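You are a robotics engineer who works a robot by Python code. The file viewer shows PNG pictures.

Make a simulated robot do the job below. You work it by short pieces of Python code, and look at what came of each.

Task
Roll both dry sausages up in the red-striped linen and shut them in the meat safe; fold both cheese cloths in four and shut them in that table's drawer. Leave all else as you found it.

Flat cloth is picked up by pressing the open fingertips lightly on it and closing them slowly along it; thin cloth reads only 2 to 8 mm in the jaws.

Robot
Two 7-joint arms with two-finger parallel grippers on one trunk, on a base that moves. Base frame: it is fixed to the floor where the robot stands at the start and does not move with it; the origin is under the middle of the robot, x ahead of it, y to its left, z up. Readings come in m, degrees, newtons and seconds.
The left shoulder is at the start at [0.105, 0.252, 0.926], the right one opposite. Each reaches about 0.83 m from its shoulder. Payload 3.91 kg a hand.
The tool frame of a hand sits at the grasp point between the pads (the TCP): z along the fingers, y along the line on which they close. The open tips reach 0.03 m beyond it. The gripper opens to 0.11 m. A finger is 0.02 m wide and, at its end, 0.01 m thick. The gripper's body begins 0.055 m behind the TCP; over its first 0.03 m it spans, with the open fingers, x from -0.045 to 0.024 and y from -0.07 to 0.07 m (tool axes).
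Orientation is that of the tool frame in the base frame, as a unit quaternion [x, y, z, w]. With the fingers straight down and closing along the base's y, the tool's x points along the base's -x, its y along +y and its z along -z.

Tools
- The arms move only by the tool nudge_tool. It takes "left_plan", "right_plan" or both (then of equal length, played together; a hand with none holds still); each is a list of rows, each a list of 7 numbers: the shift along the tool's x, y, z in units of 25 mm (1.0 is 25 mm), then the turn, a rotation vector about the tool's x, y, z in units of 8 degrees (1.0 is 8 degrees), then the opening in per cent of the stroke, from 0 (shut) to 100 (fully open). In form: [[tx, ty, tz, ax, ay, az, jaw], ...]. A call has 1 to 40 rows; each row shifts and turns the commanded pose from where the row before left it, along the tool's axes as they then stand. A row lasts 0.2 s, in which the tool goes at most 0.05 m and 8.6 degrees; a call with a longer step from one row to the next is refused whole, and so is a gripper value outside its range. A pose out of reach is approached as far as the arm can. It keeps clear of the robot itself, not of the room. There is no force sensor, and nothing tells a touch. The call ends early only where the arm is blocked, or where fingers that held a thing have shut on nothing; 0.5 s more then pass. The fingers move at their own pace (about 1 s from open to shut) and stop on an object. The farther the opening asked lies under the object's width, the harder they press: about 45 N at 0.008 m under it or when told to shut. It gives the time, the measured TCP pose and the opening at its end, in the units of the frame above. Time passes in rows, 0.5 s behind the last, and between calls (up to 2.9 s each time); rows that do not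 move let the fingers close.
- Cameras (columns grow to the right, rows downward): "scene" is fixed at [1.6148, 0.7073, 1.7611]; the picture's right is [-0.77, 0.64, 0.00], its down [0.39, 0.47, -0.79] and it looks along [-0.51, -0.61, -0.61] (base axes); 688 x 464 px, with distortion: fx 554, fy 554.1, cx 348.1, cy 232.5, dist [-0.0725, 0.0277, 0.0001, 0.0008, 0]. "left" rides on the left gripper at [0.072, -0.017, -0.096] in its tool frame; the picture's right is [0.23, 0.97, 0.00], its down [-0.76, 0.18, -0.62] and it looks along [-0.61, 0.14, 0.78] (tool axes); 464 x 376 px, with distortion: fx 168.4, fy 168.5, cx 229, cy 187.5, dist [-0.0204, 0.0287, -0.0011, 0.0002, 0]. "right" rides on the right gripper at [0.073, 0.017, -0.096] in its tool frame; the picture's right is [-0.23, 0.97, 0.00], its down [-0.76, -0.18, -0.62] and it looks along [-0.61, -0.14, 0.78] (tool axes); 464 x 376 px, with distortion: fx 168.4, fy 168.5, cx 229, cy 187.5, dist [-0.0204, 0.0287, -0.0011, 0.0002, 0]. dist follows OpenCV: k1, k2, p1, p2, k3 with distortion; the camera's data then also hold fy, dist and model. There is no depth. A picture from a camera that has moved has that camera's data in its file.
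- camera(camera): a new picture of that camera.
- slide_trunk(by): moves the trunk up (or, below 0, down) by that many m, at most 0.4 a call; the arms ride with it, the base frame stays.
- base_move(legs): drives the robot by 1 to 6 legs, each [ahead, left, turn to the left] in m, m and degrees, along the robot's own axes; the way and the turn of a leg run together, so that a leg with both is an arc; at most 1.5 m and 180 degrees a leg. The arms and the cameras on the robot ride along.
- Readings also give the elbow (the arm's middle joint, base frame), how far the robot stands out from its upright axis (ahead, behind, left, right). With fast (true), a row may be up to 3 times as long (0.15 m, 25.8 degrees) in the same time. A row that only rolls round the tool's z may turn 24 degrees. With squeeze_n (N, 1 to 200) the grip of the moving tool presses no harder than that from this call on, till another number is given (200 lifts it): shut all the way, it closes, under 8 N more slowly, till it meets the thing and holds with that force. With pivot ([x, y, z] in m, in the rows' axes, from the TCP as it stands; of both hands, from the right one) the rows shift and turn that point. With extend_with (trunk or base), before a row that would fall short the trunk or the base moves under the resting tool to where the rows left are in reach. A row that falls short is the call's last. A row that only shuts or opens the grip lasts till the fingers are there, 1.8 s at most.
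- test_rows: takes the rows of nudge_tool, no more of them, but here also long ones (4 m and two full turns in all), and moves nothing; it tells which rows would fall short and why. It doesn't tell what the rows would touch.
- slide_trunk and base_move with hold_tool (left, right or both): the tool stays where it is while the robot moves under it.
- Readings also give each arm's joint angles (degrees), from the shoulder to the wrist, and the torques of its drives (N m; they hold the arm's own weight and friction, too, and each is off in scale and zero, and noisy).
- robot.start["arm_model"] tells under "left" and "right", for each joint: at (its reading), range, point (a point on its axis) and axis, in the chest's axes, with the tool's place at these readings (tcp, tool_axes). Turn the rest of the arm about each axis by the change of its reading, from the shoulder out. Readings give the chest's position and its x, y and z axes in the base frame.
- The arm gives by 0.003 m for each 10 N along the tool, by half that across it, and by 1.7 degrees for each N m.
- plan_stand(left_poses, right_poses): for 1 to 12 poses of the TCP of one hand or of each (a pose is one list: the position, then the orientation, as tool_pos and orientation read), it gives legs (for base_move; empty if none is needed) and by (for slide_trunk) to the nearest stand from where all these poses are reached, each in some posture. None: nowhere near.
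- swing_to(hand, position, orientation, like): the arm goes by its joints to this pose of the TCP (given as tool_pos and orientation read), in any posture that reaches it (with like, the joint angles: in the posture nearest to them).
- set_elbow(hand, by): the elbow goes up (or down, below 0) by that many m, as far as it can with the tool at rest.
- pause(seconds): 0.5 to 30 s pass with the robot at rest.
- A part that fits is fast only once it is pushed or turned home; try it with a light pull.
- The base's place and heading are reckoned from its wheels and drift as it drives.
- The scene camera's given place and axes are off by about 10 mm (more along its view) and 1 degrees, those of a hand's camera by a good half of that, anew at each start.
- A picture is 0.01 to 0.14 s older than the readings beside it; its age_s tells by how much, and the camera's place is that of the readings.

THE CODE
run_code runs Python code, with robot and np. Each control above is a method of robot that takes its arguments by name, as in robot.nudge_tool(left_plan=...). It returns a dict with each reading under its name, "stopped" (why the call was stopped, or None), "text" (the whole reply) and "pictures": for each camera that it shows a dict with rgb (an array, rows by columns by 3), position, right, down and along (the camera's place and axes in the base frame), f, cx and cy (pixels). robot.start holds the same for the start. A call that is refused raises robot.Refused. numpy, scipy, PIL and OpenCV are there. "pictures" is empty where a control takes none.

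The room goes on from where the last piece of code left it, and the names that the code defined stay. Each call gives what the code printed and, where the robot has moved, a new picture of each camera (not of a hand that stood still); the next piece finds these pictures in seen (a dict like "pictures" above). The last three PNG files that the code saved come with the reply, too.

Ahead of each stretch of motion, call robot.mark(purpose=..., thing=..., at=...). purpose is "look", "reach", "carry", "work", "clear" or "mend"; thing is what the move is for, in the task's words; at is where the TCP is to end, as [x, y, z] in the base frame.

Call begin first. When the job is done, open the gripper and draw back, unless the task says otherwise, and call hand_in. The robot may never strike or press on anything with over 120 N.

Request:
begin()

```text
The code runs in /workdir/runs/start0.
clock: 0.0
left_tool_pos: [0.3821, 0.2062, 1.052]
left_orientation: [-0.003, 1.0, 0.001, 0.0]
left_gripper_width: 0.11
left_joint angles: [168.5, 44.4, -77.3, 108.6, -47.2, 115.3, -102.2]
left_joint torques: [14.37, -1.88, 6.77, -3.63, -0.11, 0.04, -0.1]
left_elbow: [0.3018, 0.464, 1.093]
right_tool_pos: [0.4165, -0.1149, 1.0494]
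right_orientation: [0.002, 1.0, -0.001, 0.003]
right_gripper_width: 0.11
right_joint angles: [165.6, 28.9, -77.6, 99.0, -52.2, 111.4, -98.7]
right_joint torques: [17.53, -0.06, 9.18, -5.18, 0.05, 0.03, 0.0]
right_elbow: [0.349, -0.387, 1.11]
trunk travel left (down, up): [-0.187, 0.328]
robot x, y, heading: [0.0009, 0.0003, 0.2]
stands out: [0.46, 0.32, 0.53, 0.46]
chest position: [0.0897, 0.0, 0.9389]
chest axes: [[0.7687, 0.0, -0.6396], [0.0, 1.0, 0.0], [0.6396, 0.0, 0.7687]]
at 0 s; pictures: scene, right, left
```

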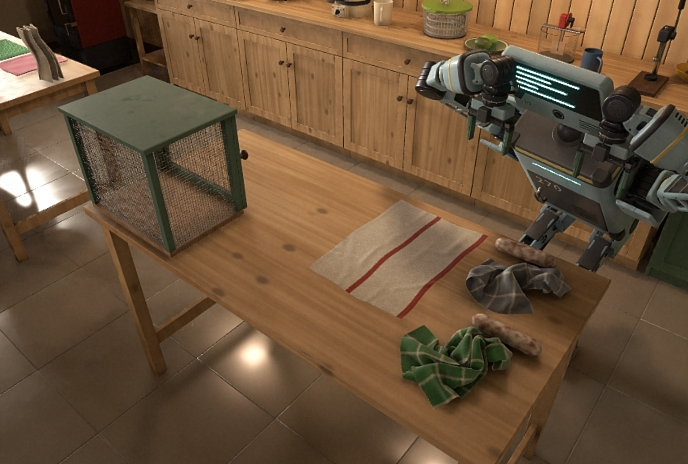

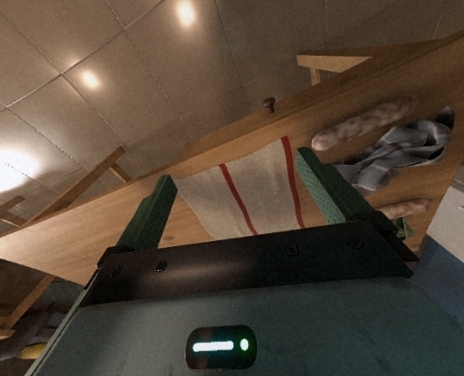

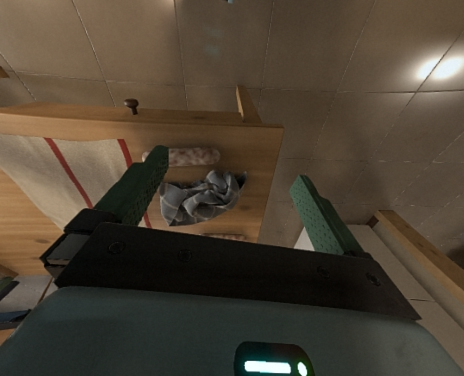

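```python
import numpy as np, cv2, json
from PIL import Image
S=robot.start
print(S.keys())
for k,v in S['pictures'].items():
    print(k,{a:(b if a!='rgb' else b.shape) for a,b in v.items()})
print(S['arm_model'])
print(S['text'])
def save(img,name,scale=1,crop=None):
    a=img
    if crop is not None:
        x0,y0,x1,y1=crop; a=a[y0:y1,x0:x1]
    a=cv2.resize(a,None,fx=scale,fy=scale,interpolation=cv2.INTER_CUBIC)
    Image.fromarray(a).save(name)
save(S['pictures']['scene']['rgb'],'a.png',2.2)
save(S['pictures']['left']['rgb'],'b.png',3)
save(S['pictures']['right']['rgb'],'c.png',3)
```

```text
dict_keys(['stopped', 'text', 'clock', 'left_tool_pos', 'left_orientation', 'left_gripper_width', 'left_joint angles', 'left_joint torques', 'left_elbow', 'right_tool_pos', 'right_orientation', 'right_gripper_width', 'right_joint angles', 'right_joint torques', 'right_elbow', 'trunk travel left (down, up)', 'robot x, y, heading', 'stands out', 'chest position', 'chest axes', 'pictures', 'arm_model'])
scene {'position': array([1.6148, 0.7073, 1.7611]), 'right': array([-0.7665,  0.6422,  0.    ]), 'down': array([ 0.3899,  0.4653, -0.7947]), 'along': array([-0.5104, -0.6091, -0.607 ]), 'f': 554.0, 'cx': 348.1, 'cy': 232.5, 'fy': 554.1, 'dist': array([-0.0725,  0.0277,  0.0001,  0.0008,  0.    ]), 'model': 'radial', 'age_s': 0.087, 'rgb': (464, 688, 3)}
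right {'position': array([ 0.3429, -0.0967,  1.144 ]), 'right': array([ 2.305e-01,  9.730e-01, -7.000e-04]), 'down': array([ 0.7571, -0.1788,  0.6284]), 'along': array([ 0.6114, -0.1454, -0.7779]), 'f': 168.4, 'cx': 229.0, 'cy': 187.5, 'fy': 168.5, 'dist': array([-0.0204,  0.0287, -0.0011,  0.0002,  0.    ]), 'model': 'radial', 'age_s': 0.095, 'rgb': (376, 464, 3)}
left {'position': array([0.3103, 0.189 , 1.1475]), 'right': array([-0.2333,  0.9724,  0.0011]), 'down': array([0.7608, 0.1819, 0.6229]), 'along': array([ 0.6056,  0.1462, -0.7823]), 'f': 168.4, 'cx': 229.0, 'cy': 187.5, 'fy': 168.5, 'dist': array([-0.0204,  0.0287, -0.0011,  0.0002,  0.    ]), 'model': 'radial', 'age_s': 0.113, 'rgb': (376, 464, 3)}
{'left': {'at': [168.48, 44.42, -77.25, 108.55, -47.22, 115.31, -102.22], 'range': [[-66.0, 170.0], [-23.0, 147.0], [-147.0, 147.0], [2.0, 144.0], [-164.0, 164.0], [-115.0, 115.0], [-172.0, 172.0]], 'point': [[0.02, 0.182, 0.0], [0.02, 0.252, 0.0], [0.0342, 0.3219, 0.0699], [0.0651, 0.464, 0.2543], [0.0564, 0.3905, 0.3256], [0.0311, 0.206, 0.4203], [0.0663, 0.2061, 0.378]], 'axis': [[0.0, -1.0, 0.0], [-0.9799, 0.0, 0.1996], [-0.1426, -0.6999, -0.6998], [0.9866, -0.1576, -0.0434], [0.1211, 0.8831, -0.4533], [0.7506, 0.2173, 0.624], [-0.639, -0.0015, 0.7692]], 'slides': [False, False, False, False, False, False, False], 'tcp': [0.1525, 0.2063, 0.2741], 'tool_axes': [[-0.7692, -0.0059, -0.639], [-0.0055, 1.0, -0.0026], [0.639, 0.0015, -0.7692]]}, 'right': {'at': [165.56, 28.86, -77.6, 98.96, -52.16, 111.43, -98.75], 'range': [[-66.0, 170.0], [-23.0, 147.0], [-147.0, 147.0], [2.0, 144.0], [-164.0, 164.0], [-115.0, 115.0], [-172.0, 172.0]], 'point': [[0.02, -0.182, 0.0], [0.02, -0.252, 0.0], [0.0418, -0.3002, 0.0847], [0.09, -0.387, 0.2976], [0.0839, -0.3068, 0.3616], [0.0582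, -0.1146, 0.4393], [0.0936, -0.1147, 0.3972]], 'axis': [[0.0, -1.0, 0.0], [0.9684, 0.0, -0.2494], [0.2184, -0.4827, 0.8481], [-0.9717, -0.1881, 0.1432], [-0.1233, 0.9201, 0.3718], [-0.7553, 0.156, -0.6365], [0.6442, -0.0017, -0.7649]], 'slides': [False, False, False, False, False, False, False], 'tcp': [0.1806, -0.115, 0.294], 'tool_axes': [[-0.7648, 0.004, -0.6442], [0.0042, 1.0, 0.0012], [0.6442, -0.0017, -0.7649]]}}
clock: 0.0
left_tool_pos: [0.3821, 0.2062, 1.052]
left_orientation: [-0.003, 1.0, 0.001, 0.0]
left_gripper_width: 0.11
left_joint angles: [168.5, 44.4, -77.3, 108.6, -47.2, 115.3, -102.2]
left_joint torques: [14.37, -1.88, 6.77, -3.63, -0.11, 0.04, -0.1]
left_elbow: [0.3018, 0.464, 1.093]
right_tool_pos: [0.4165, -0.1149, 1.0494]
right_orientation: [0.002, 1.0, -0.001, 0.003]
right_gripper_width: 0.11
right_joint angles: [165.6, 28.9, -77.6, 99.0, -52.2, 111.4, -98.7]
right_joint torques: [17.53, -0.06, 9.18, -5.18, 0.05, 0.03, 0.0]
right_elbow: [0.349, -0.387, 1.11]
trunk travel left (down, up): [-0.187, 0.328]
robot x, y, heading: [0.0009, 0.0003, 0.2]
stands out: [0.46, 0.32, 0.53, 0.46]
chest position: [0.0897, 0.0, 0.9389]
chest axes: [[0.7687, 0.0, -0.6396], [0.0, 1.0, 0.0], [0.6396, 0.0, 0.7687]]
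at 0 s; pictures: a.png, b.png, c.png
```

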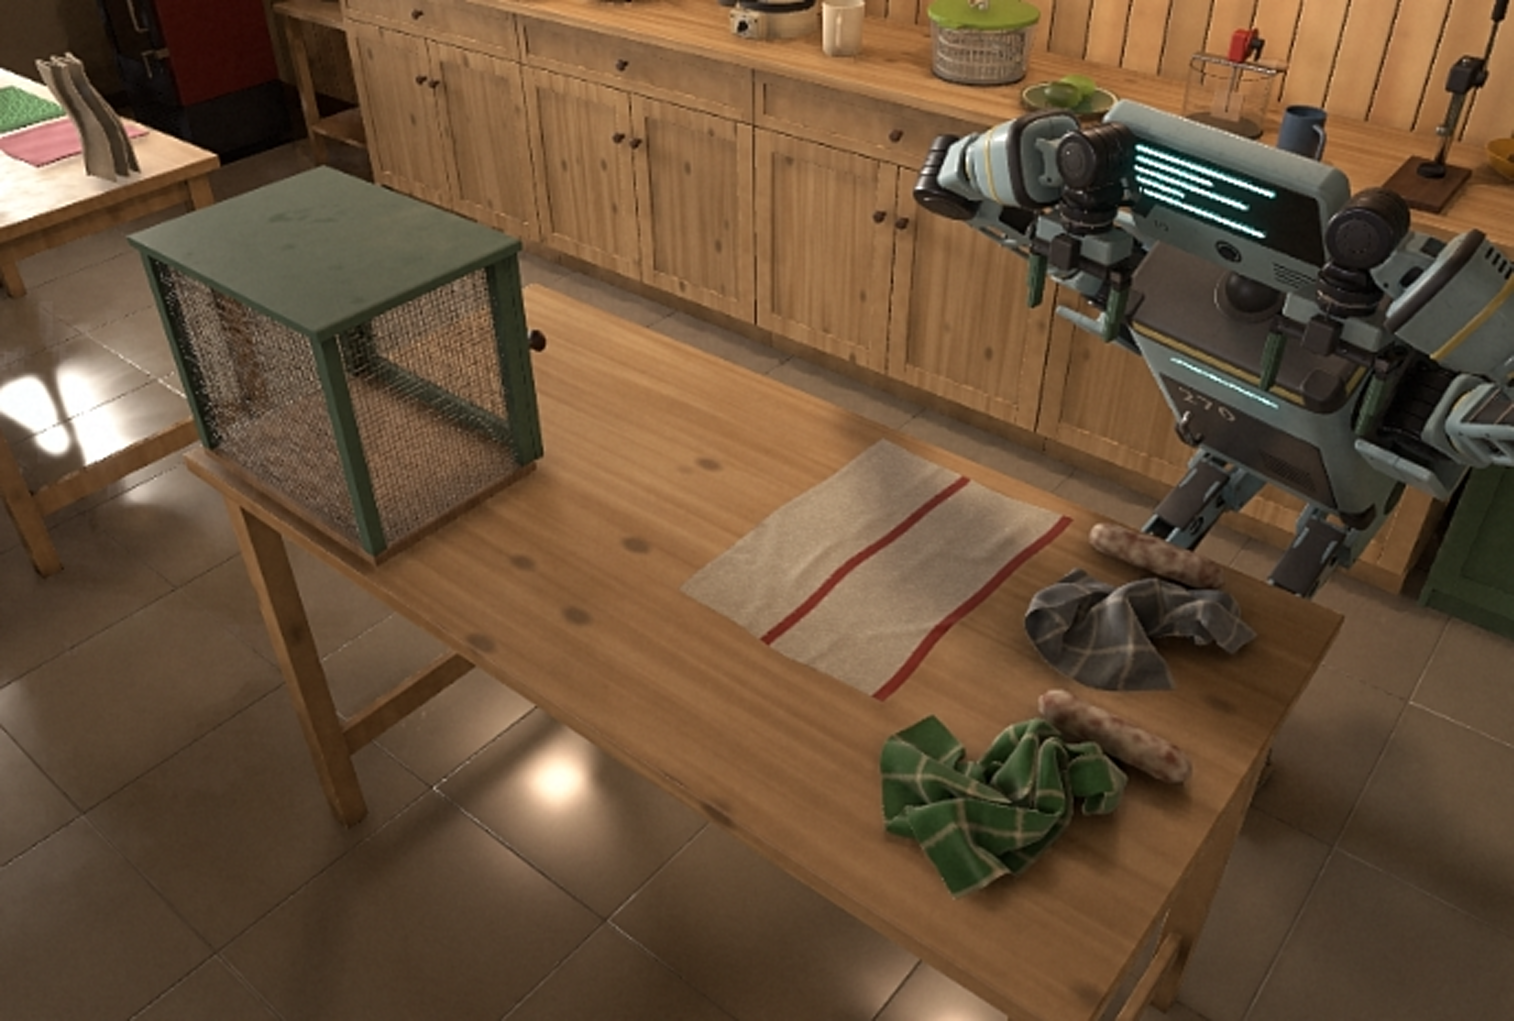

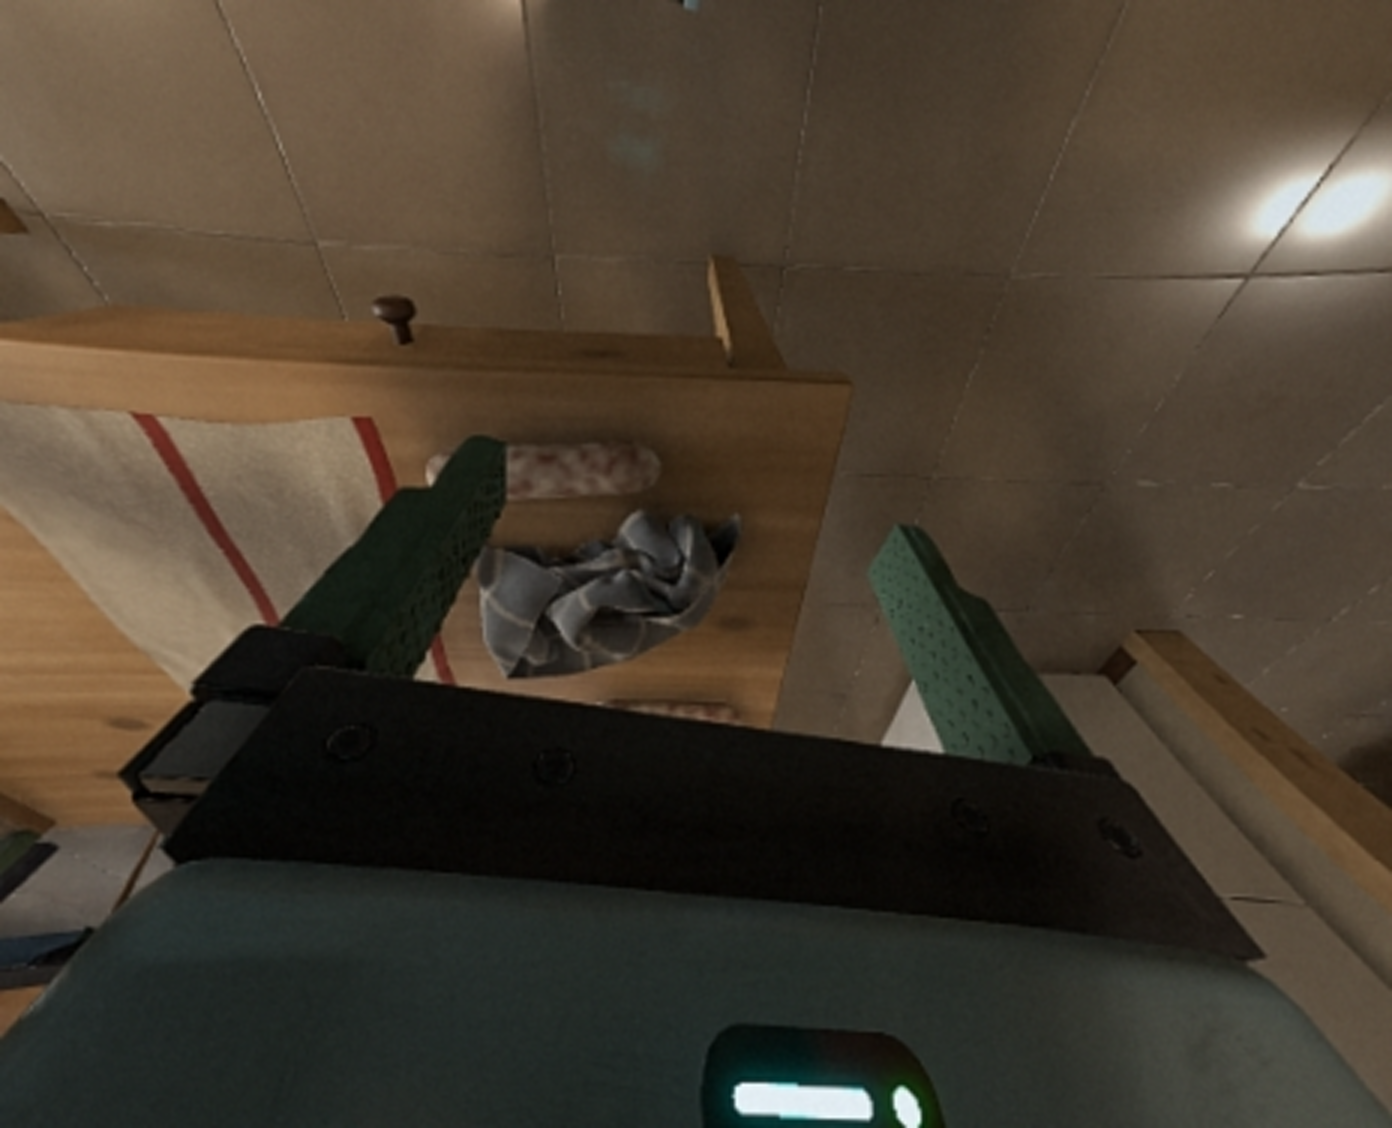

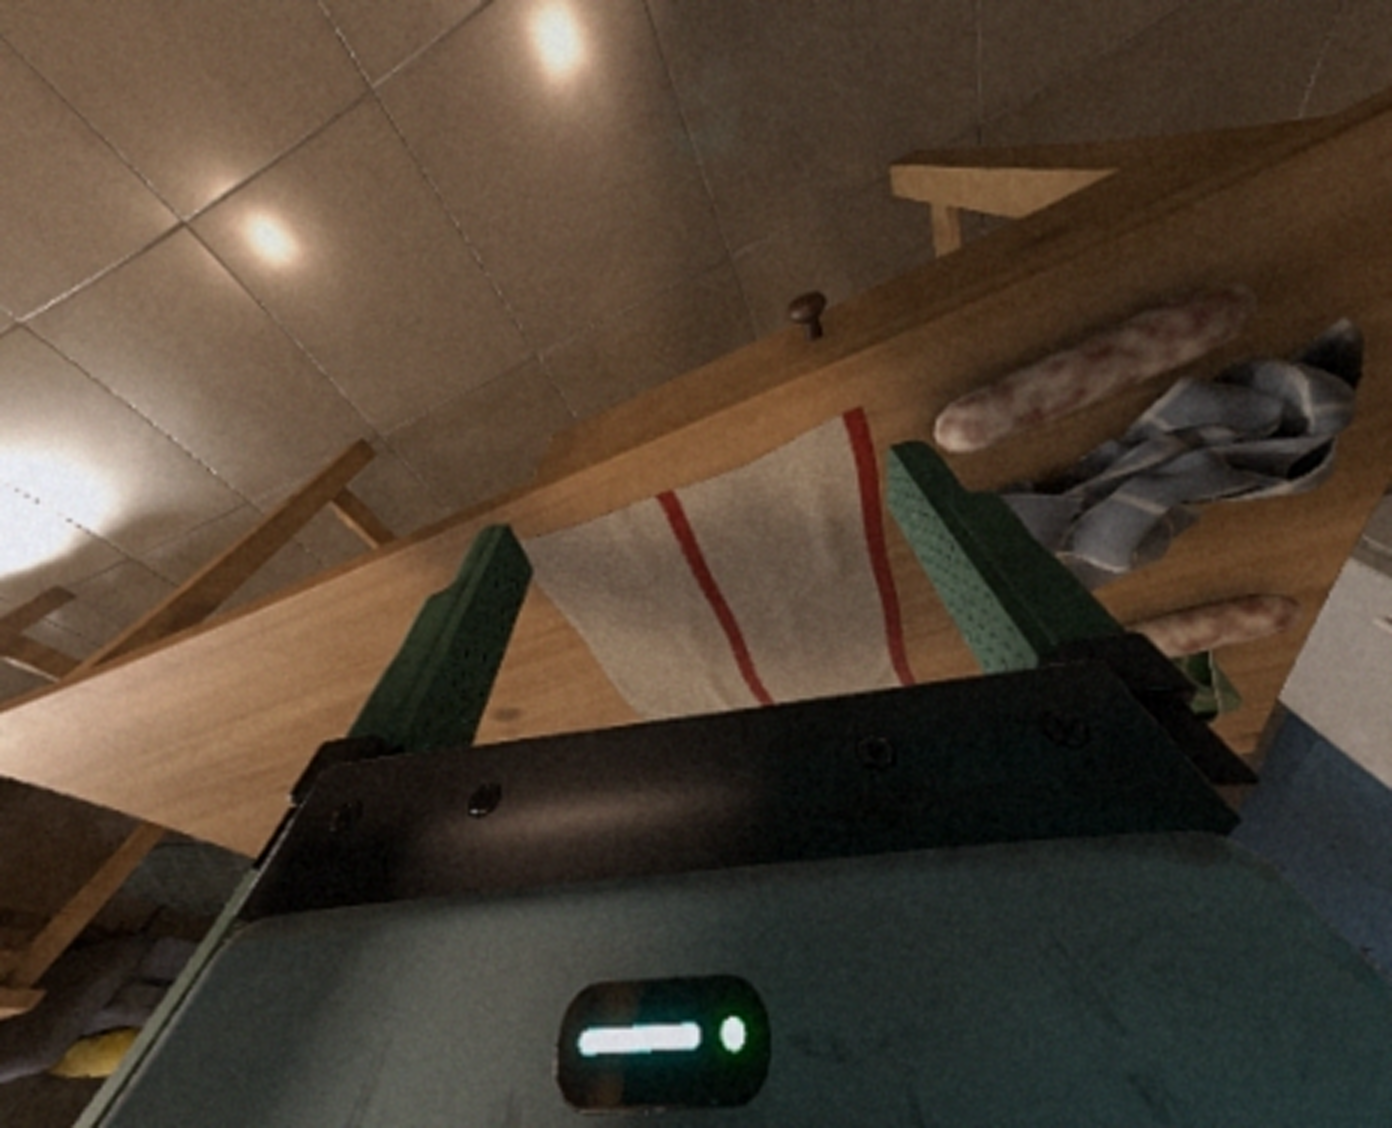

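```python
from scipy.spatial.transform import Rotation as Rot
np.set_printoptions(precision=4,suppress=True,linewidth=160)
def camK(c):
    return np.array([[c['f'],0,c['cx']],[0,c.get('fy',c['f']),c['cy']],[0,0,1.]])
def camR(c):
    R=np.array([c['right'],c['down'],c['along']],float)
    return R
def ray(c,uv):
    p=cv2.undistortPoints(np.array([[uv]],float),camK(c),np.array(c['dist'],float))[0,0]
    d=camR(c).T@np.array([p[0],p[1],1]); return np.array(c['position'],float),d/np.linalg.norm(d)
def proj(c,P):
    P=np.atleast_2d(np.array(P,float)); X=(P-np.array(c['position']))@camR(c).T
    uv,_=cv2.projectPoints(X,np.zeros(3),np.zeros(3),camK(c),np.array(c['dist'],float))
    return uv[:,0]
def onz(c,uv,z):
    o,d=ray(c,uv); return o+d*(z-o[2])/d[2]
def tri(obs):
    A=np.zeros((3,3));b=np.zeros(3);rs=[]
    for c,uv in obs:
        o,d=ray(c,uv);M=np.eye(3)-np.outer(d,d);A+=M;b+=M@o;rs.append((o,M))
    P=np.linalg.solve(A,b)
    return P,[round(float(np.linalg.norm(M@(P-o))),4) for o,M in rs]
def un(u,v,s,x0=0,y0=0): return ((u+.5)/s-.5+x0,(v+.5)/s-.5+y0)
P0=S['pictures'];cs,cl,cr=P0['scene'],P0['left'],P0['right']
print(tri([(cs,un(1067,518,2.2)),(cl,un(362,418,3)),(cr,un(853,410,3))]))
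print(tri([(cl,un(362,418,3)),(cr,un(853,410,3))]))
print(tri([(cs,un(966,480,2.2)),(cl,un(142,414,3)),(cr,un(667,493,3))]))
print(tri([(cl,un(142,414,3)),(cr,un(667,493,3))]))
print(tri([(cs,un(1343,617,2.2)),(cl,un(850,381,3))]))
print('knob',tri([(cl,un(395,308,3)),(cr,un(807,306,3))]))
print('knob base',tri([(cl,un(404,341,3)),(cr,un(814,335,3))]))
save(cs['rgb'],'a.png',5,(290,170,630,420))
save(cs['rgb'],'b.png',5,(40,60,300,290))
```

```text
(array([ 0.508 , -0.0091,  0.7907]), [0.0054, 0.0014, 0.0049])
(array([ 0.5122, -0.0125,  0.7853]), [0.0003, 0.0003])
(array([ 0.543 , -0.1565,  0.7907]), [0.0075, 0.0019, 0.006])
(array([ 0.5479, -0.1632,  0.7862]), [0.0001, 0.0001])
(array([0.4009, 0.3313, 0.7875]), [0.0019, 0.0019])
knob (array([ 0.4588, -0.024 ,  0.6894]), [0.0003, 0.0003])
knob base (array([ 0.4836, -0.02  ,  0.6889]), [0.001, 0.001])
at 0 s; pictures: a.png, b.png
```

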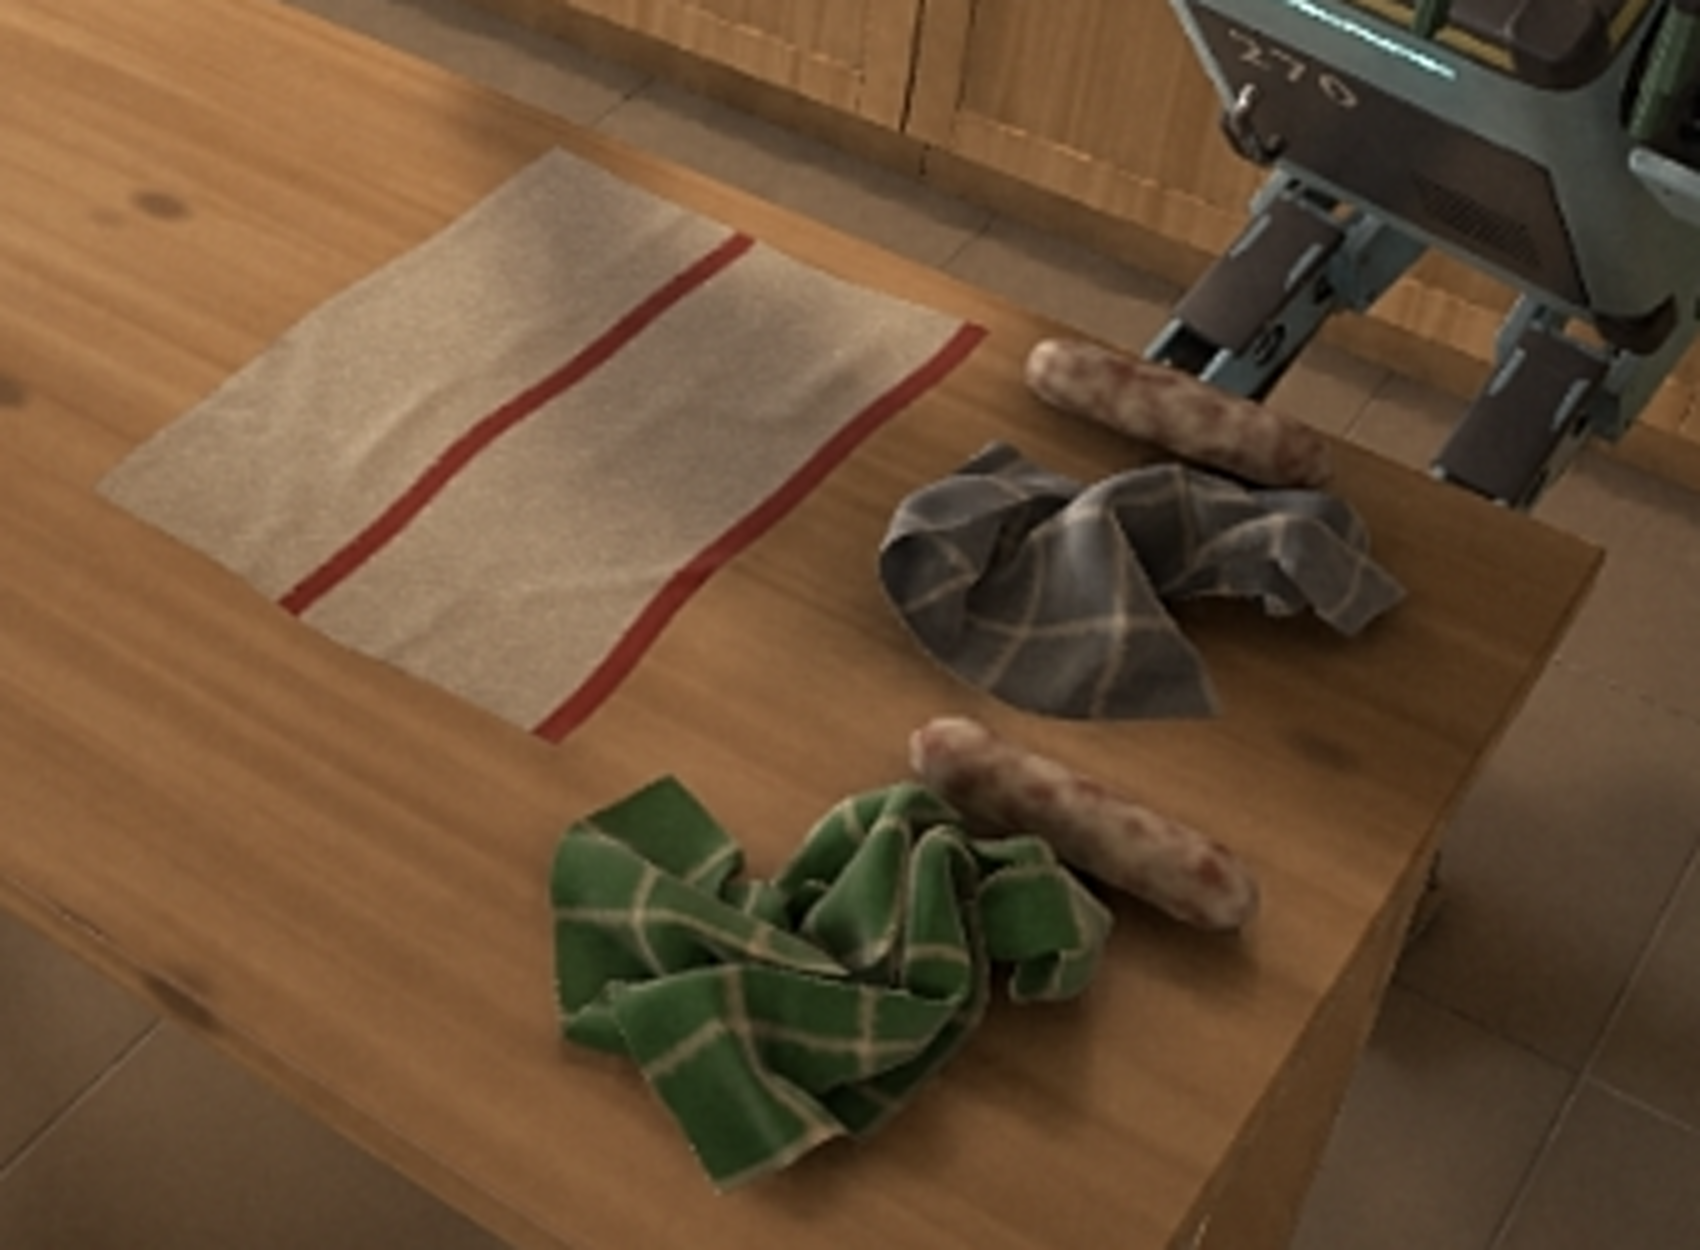

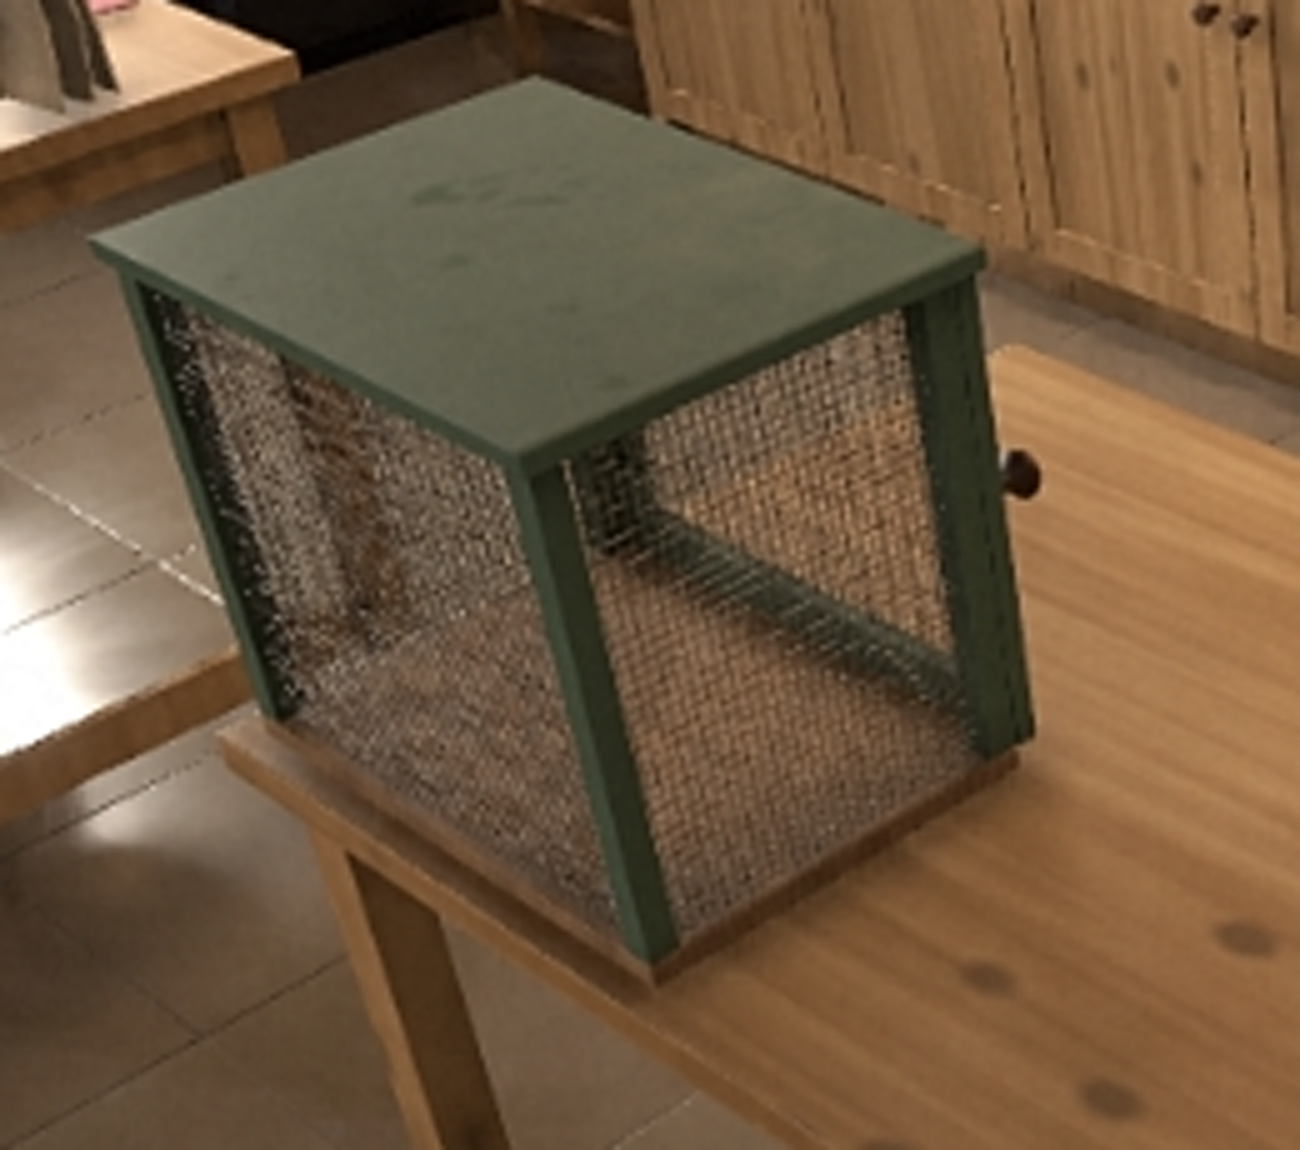

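```python
ZT=0.785
def ortho(c,z=ZT,xr=(0.3,1.3),yr=(-1.25,0.45),res=0.0012,grid=0.1,name=None,ret=False):
    xs=np.arange(xr[1],xr[0],-res);ys=np.arange(yr[1],yr[0],-res)
    X,Y=np.meshgrid(xs,ys,indexing='ij')
    P=np.stack([X.ravel(),Y.ravel(),np.full(X.size,z)],1)
    Xc=(P-np.array(c['position']))@camR(c).T
    zz=np.maximum(Xc[:,2],1e-3);x=Xc[:,0]/zz;y=Xc[:,1]/zz
    k1,k2,p1,p2,k3=c['dist'];r2=x*x+y*y;f=1+k1*r2+k2*r2*r2
    xd=x*f+2*p1*x*y+p2*(r2+2*x*x);yd=y*f+p1*(r2+2*y*y)+2*p2*x*y
    u=c['f']*xd+c['cx'];v=c.get('fy',c['f'])*yd+c['cy']
    u[Xc[:,2]<1e-3]=-10
    im=cv2.remap(c['rgb'],u.reshape(X.shape).astype(np.float32),v.reshape(X.shape).astype(np.float32),cv2.INTER_CUBIC)
    im=np.ascontiguousarray(im)
    if grid:
        ov=im.copy()
        for gx in np.arange(np.ceil(xr[0]/grid-1e-6)*grid,xr[1],grid):
            r=int(round((xr[1]-gx)/res));cv2.line(ov,(0,r),(im.shape[1],r),(255,255,255),1);cv2.putText(im,'%.2f'%gx,(2,r-2),0,0.45,(255,255,0),1);cv2.putText(ov,'%.2f'%gx,(2,r-2),0,0.45,(255,255,0),1)
        for gy in np.arange(np.ceil(yr[0]/grid-1e-6)*grid,yr[1],grid):
            q=int(round((yr[1]-gy)/res));cv2.line(ov,(q,0),(q,im.shape[0]),(255,255,255),1);cv2.putText(im,'%.2f'%gy,(q+2,12),0,0.45,(255,255,0),1);cv2.putText(ov,'%.2f'%gy,(q+2,12),0,0.45,(255,255,0),1)
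        im=cv2.addWeighted(im,0.7,ov,0.3,0)
    if name: Image.fromarray(im).save(name)
    if ret: return im
ortho(cs,name='a.png')
ortho(cl,name='b.png',xr=(0.3,1.0),yr=(-0.5,0.45),res=0.001)
ortho(cr,name='c.png',xr=(0.3,1.0),yr=(-0.5,0.45),res=0.001)
```

```text
at 0 s; pictures: a.png, b.png, c.png
```

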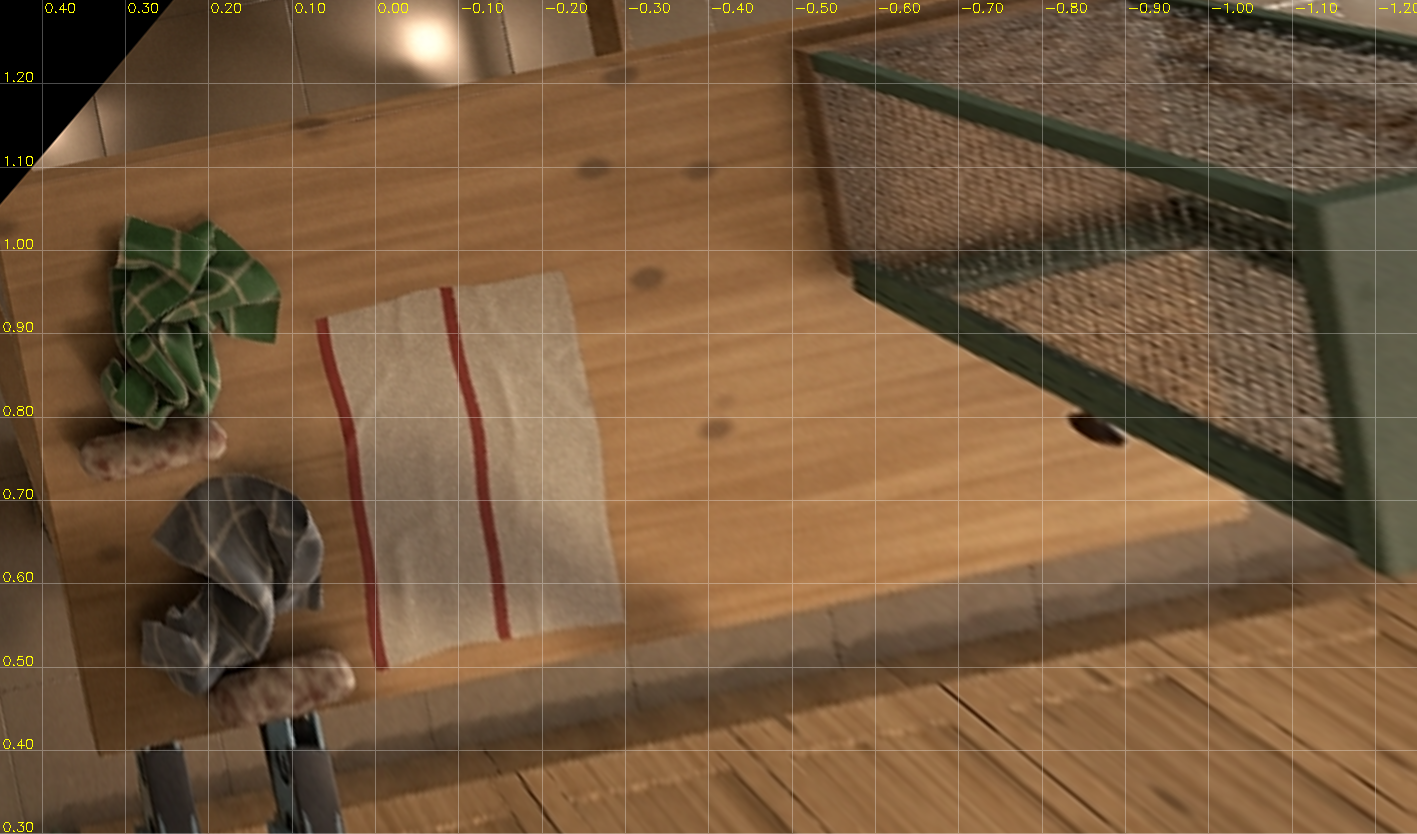

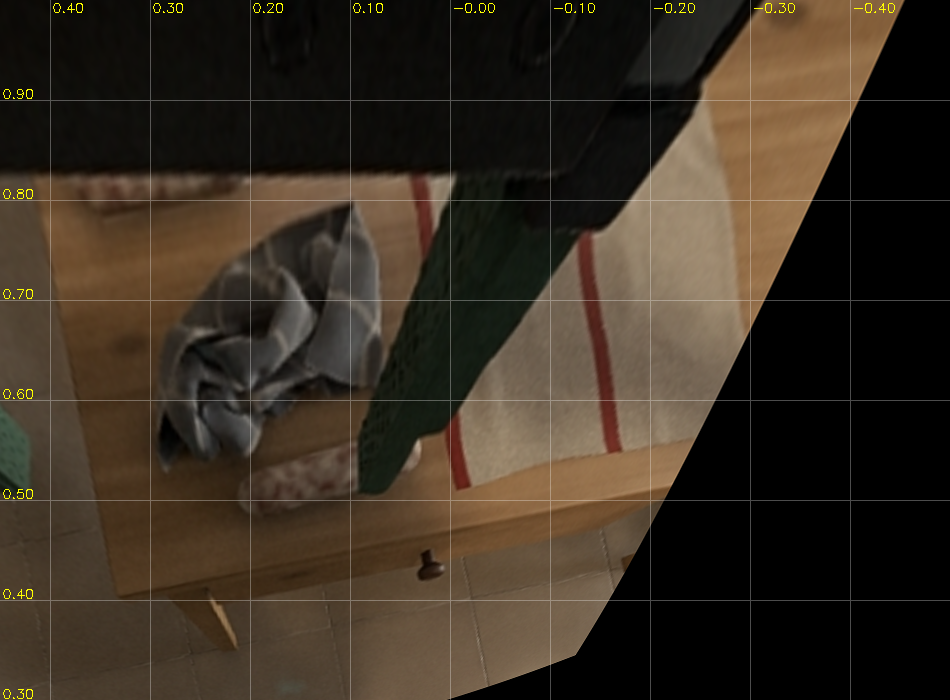

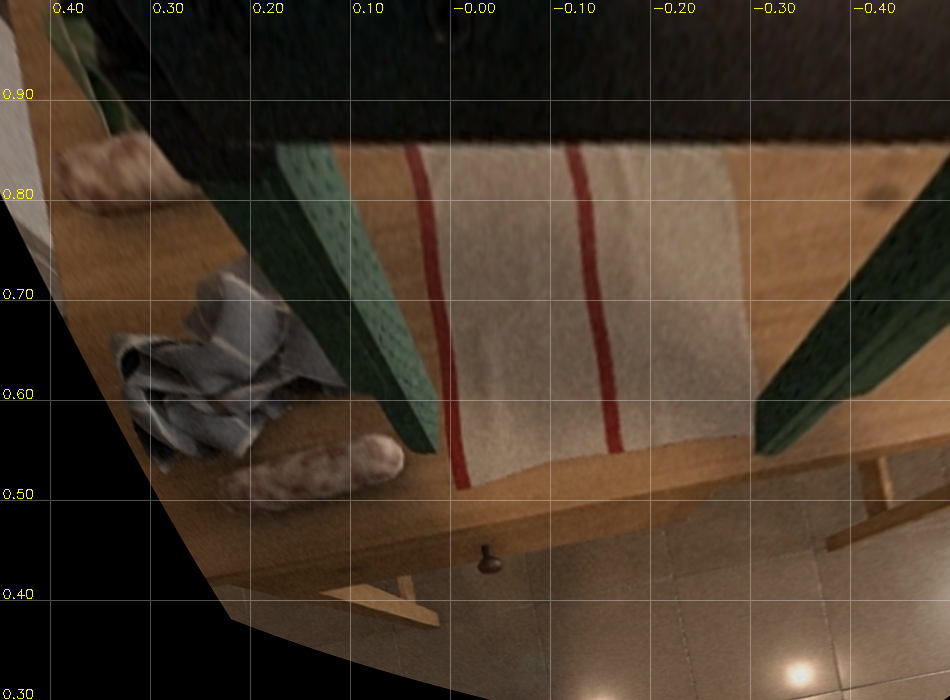

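```python
import time
save(cl['rgb'],'a.png',5,(0,70,300,250))
save(cr['rgb'],'b.png',4,(100,30,464,260))
save(cs['rgb'],'c.png',5,(400,30,688,290))
```

```text
at 0 s; pictures: a.png, b.png, c.png
```

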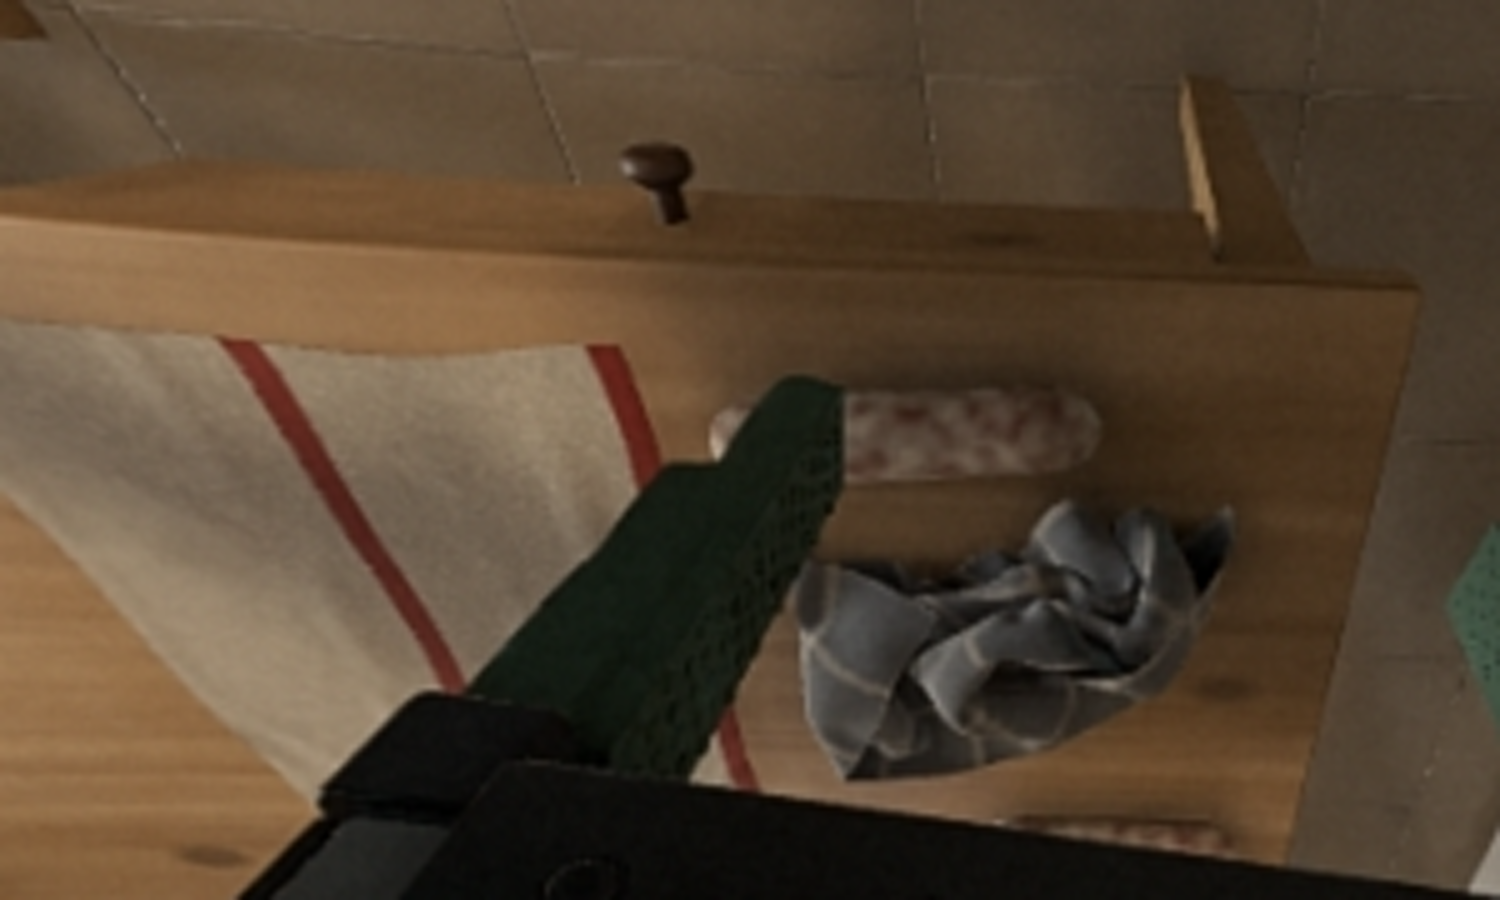

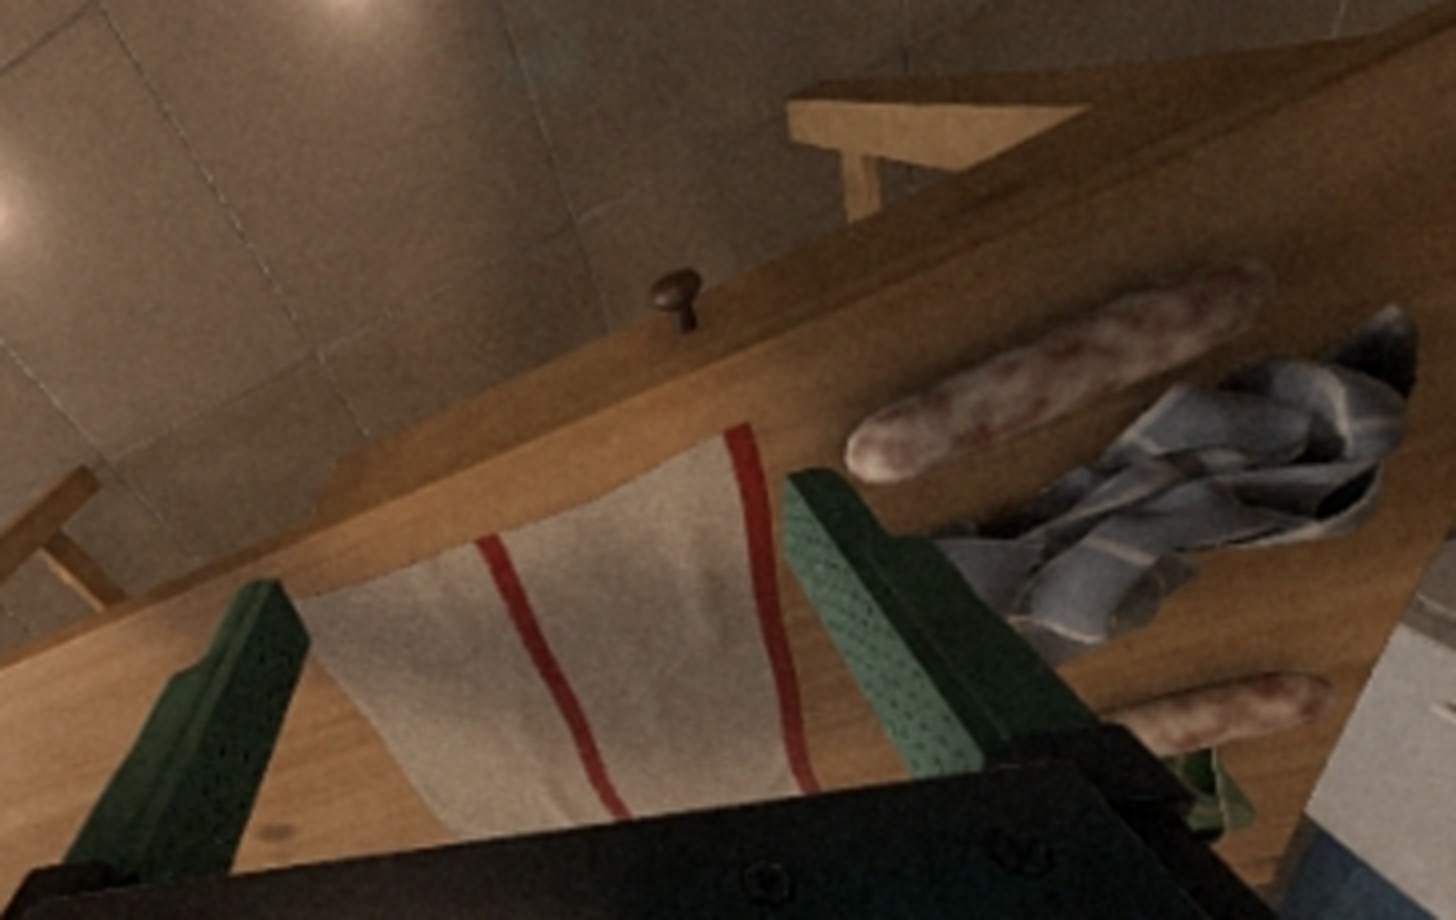

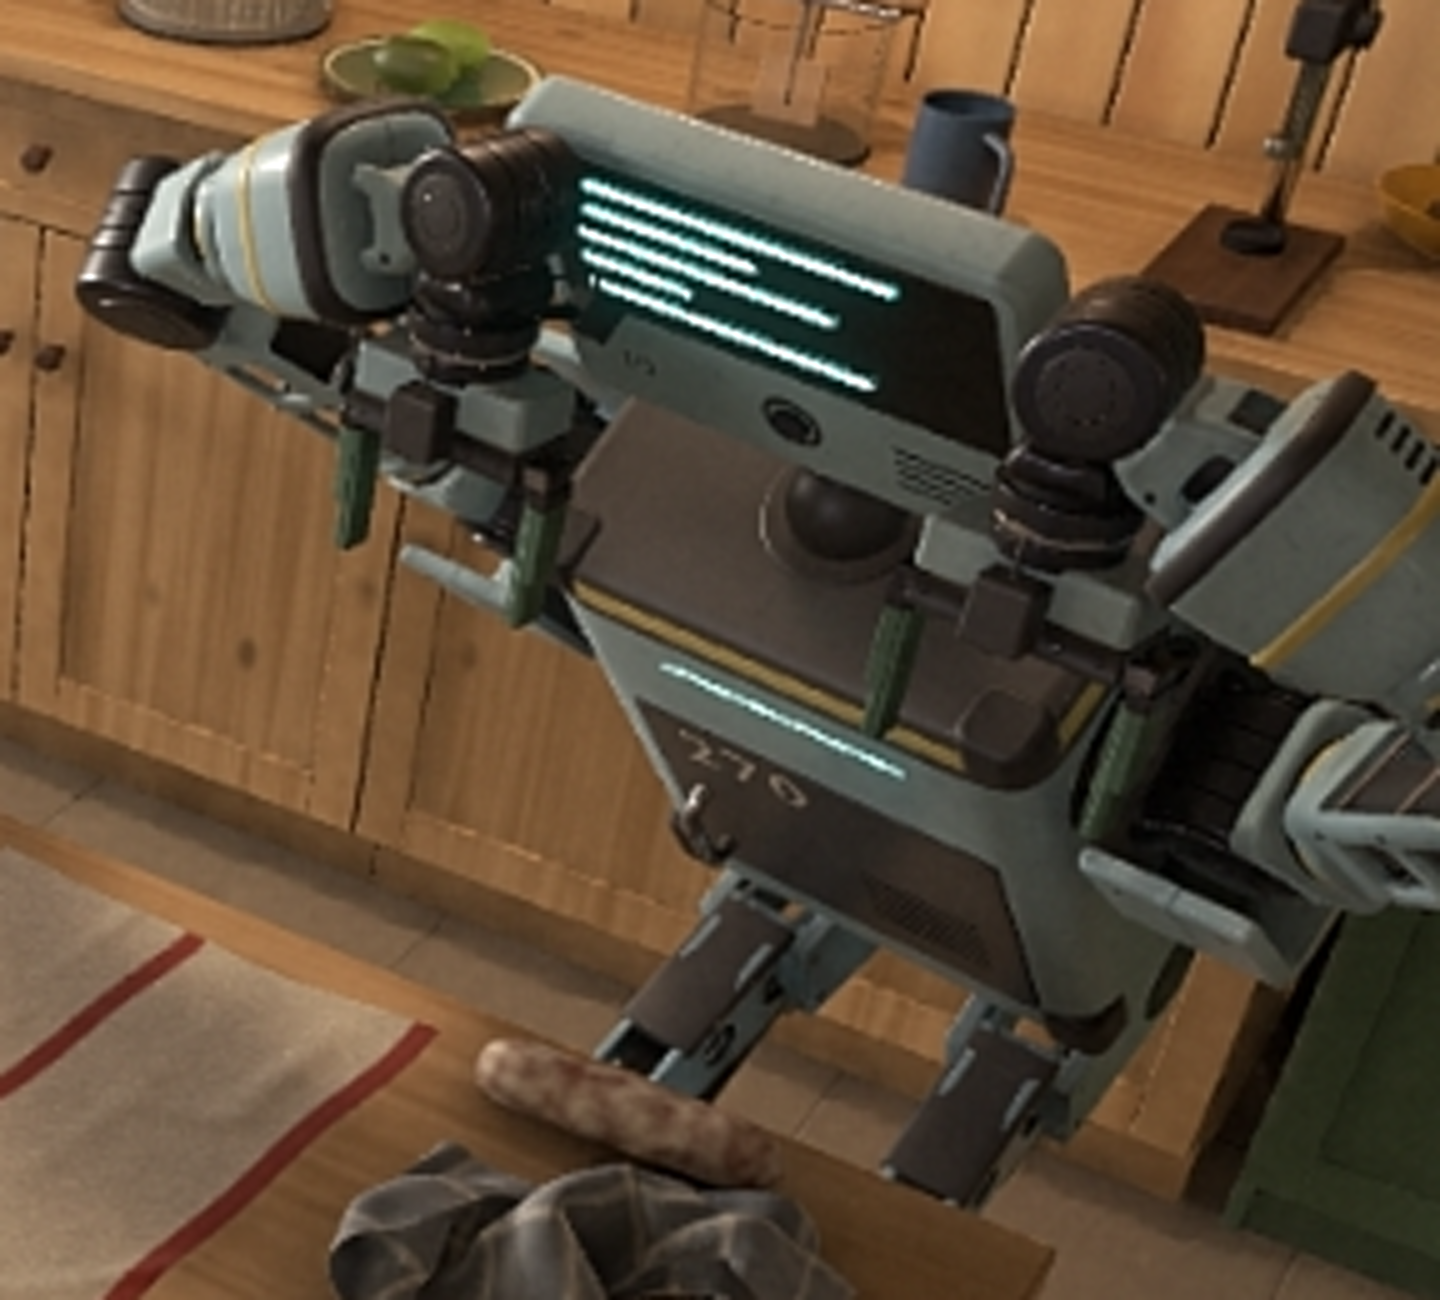

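```python
from scipy.optimize import least_squares
def corr(c,p):
    c=dict(c);R=camR(c);R2=(Rot.from_rotvec(p[3:6]).as_matrix()@R.T).T
    c['position']=np.array(c['position'])+p[:3];c['right'],c['down'],c['along']=R2;return c
def toolR(r,h): return Rot.from_quat(r[h+'_orientation']).as_matrix()
def toolP(r,h): return np.array(r[h+'_tool_pos'],float)
s5=lambda u,v:un(u,v,5,290,170);l5=lambda u,v:un(u,v,5,0,70);r4=lambda u,v:un(u,v,4,100,30);s5b=lambda u,v:un(u,v,5,400,30)
pts=[dict(s=s5(977,327),l=l5(603,346),r=r4(737,427),dz=.002),dict(s=s5(745,237),l=l5(236,339),r=r4(486,539),dz=.002),
 dict(s=s5(1605,549),l=l5(1420,290),dz=0),dict(s=s5(160,204),l=l5(211,855),r=r4(273,832),dz=0),dict(s=s5(1330,748),l=l5(1222,688),dz=0),dict(s=s5(557,147),r=r4(296,601),dz=.002)]
tips=[]
for h,sg,uv in [('right',-1,(347,547)),('right',1,(519,625)),('left',-1,(876,735)),('left',1,(1098,840))]:
    tips.append((toolP(S,h)+toolR(S,h)@np.array([0,sg*0.06,0.03]),s5b(*uv)))
print([ (proj(cs,P)[0]-np.array(uv)) for P,uv in tips])
def resid(x):
    C=dict(s=corr(cs,x[0:6]),l=corr(cl,x[6:12]),r=corr(cr,x[12:18]));z=x[18];out=[]
    for i,p in enumerate(pts):
        P=np.array([x[19+2*i],x[20+2*i],z+p['dz']])
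        for k in 'slr':
            if k in p: out+=list((proj(C[k],P)[0]-p[k])/0.5)
    for P,uv in tips: out+=list((proj(C['s'],P)[0]-uv)/1.5)
    out+=list(x[0:3]/0.01)+list(x[3:6]/0.012)+list(x[6:9]/0.004)+list(x[9:12]/0.007)+list(x[12:15]/0.004)+list(x[15:18]/0.007)
    return np.array(out)
x0=np.r_[np.zeros(18),ZT,np.concatenate([onz(cs,p['s'],ZT)[:2] for p in pts])]
sol=least_squares(resid,x0);x=sol.x
print(x[:6],x[6:12],x[12:18],x[18]);print(x[19:].reshape(-1,2));print(sol.fun.round(1))
SC=x[:6].copy()
cs2=corr(cs,SC);zt=x[18]
s22=lambda u,v:un(u,v,2.2);s5c=lambda u,v:un(u,v,5,40,60)
for n,uv in [('near right',s5c(1010,343)),('far right',s5c(218,738)),('far edge',s22(700,805)),('left edge',s22(1100,1020)),('safe fl',s5c(655,988)),('safe nl',s5c(1018,772))]:
    print(n,onz(cs2,uv,zt))
```

```text
[array([ 0.4091, -5.895 ]), array([-0.6759, -5.8484]), array([-1.2152, -3.542 ]), array([-2.8756, -5.0814])]
[ 0.0523 -0.0443 -0.0902  0.0159  0.0844 -0.0141] [ 0.0039  0.0144  0.0107  0.0091  0.0081 -0.0964] [-0.0111 -0.0032 -0.0009 -0.0078 -0.0133  0.1495] 0.8142585281335807
[[ 0.4829 -0.0017]
 [ 0.5169 -0.146 ]
 [ 0.4093  0.332 ]
 [ 0.8343 -0.3298]
 [ 0.645   0.3103]
 [ 0.5702 -0.2602]]
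[  7.2  -8.3  -1.9   1.3   0.9   4.8   7.4 -11.1   4.9  15.2 -10.  -12.1  -3.3   8.1  -0.4  -3.8  -6.5  13.6 -12.4 -17.9  16.2   7.7  -6.   -3.8   9.1  -0.1
   2.    1.4  -1.6   1.6   0.4  -1.6   0.1  -1.    0.3   2.   -0.4   1.7   5.2  -4.4  -9.    1.3   7.   -1.2   1.    3.6   2.7   1.3   1.2 -13.8  -2.8  -0.8
  -0.2  -1.1  -1.9  21.4]
near right [ 0.7025 -0.9439  0.8143]
far right [ 1.3406 -0.7386  0.8143]
far edge [1.1702 0.0933 0.8143]
left edge [1.0563 0.4619 0.8143]
safe fl [ 1.2465 -0.3968  0.8143]
safe nl [ 0.997  -0.461   0.8143]
at 0 s; pictures: none, as the robot has not moved
```

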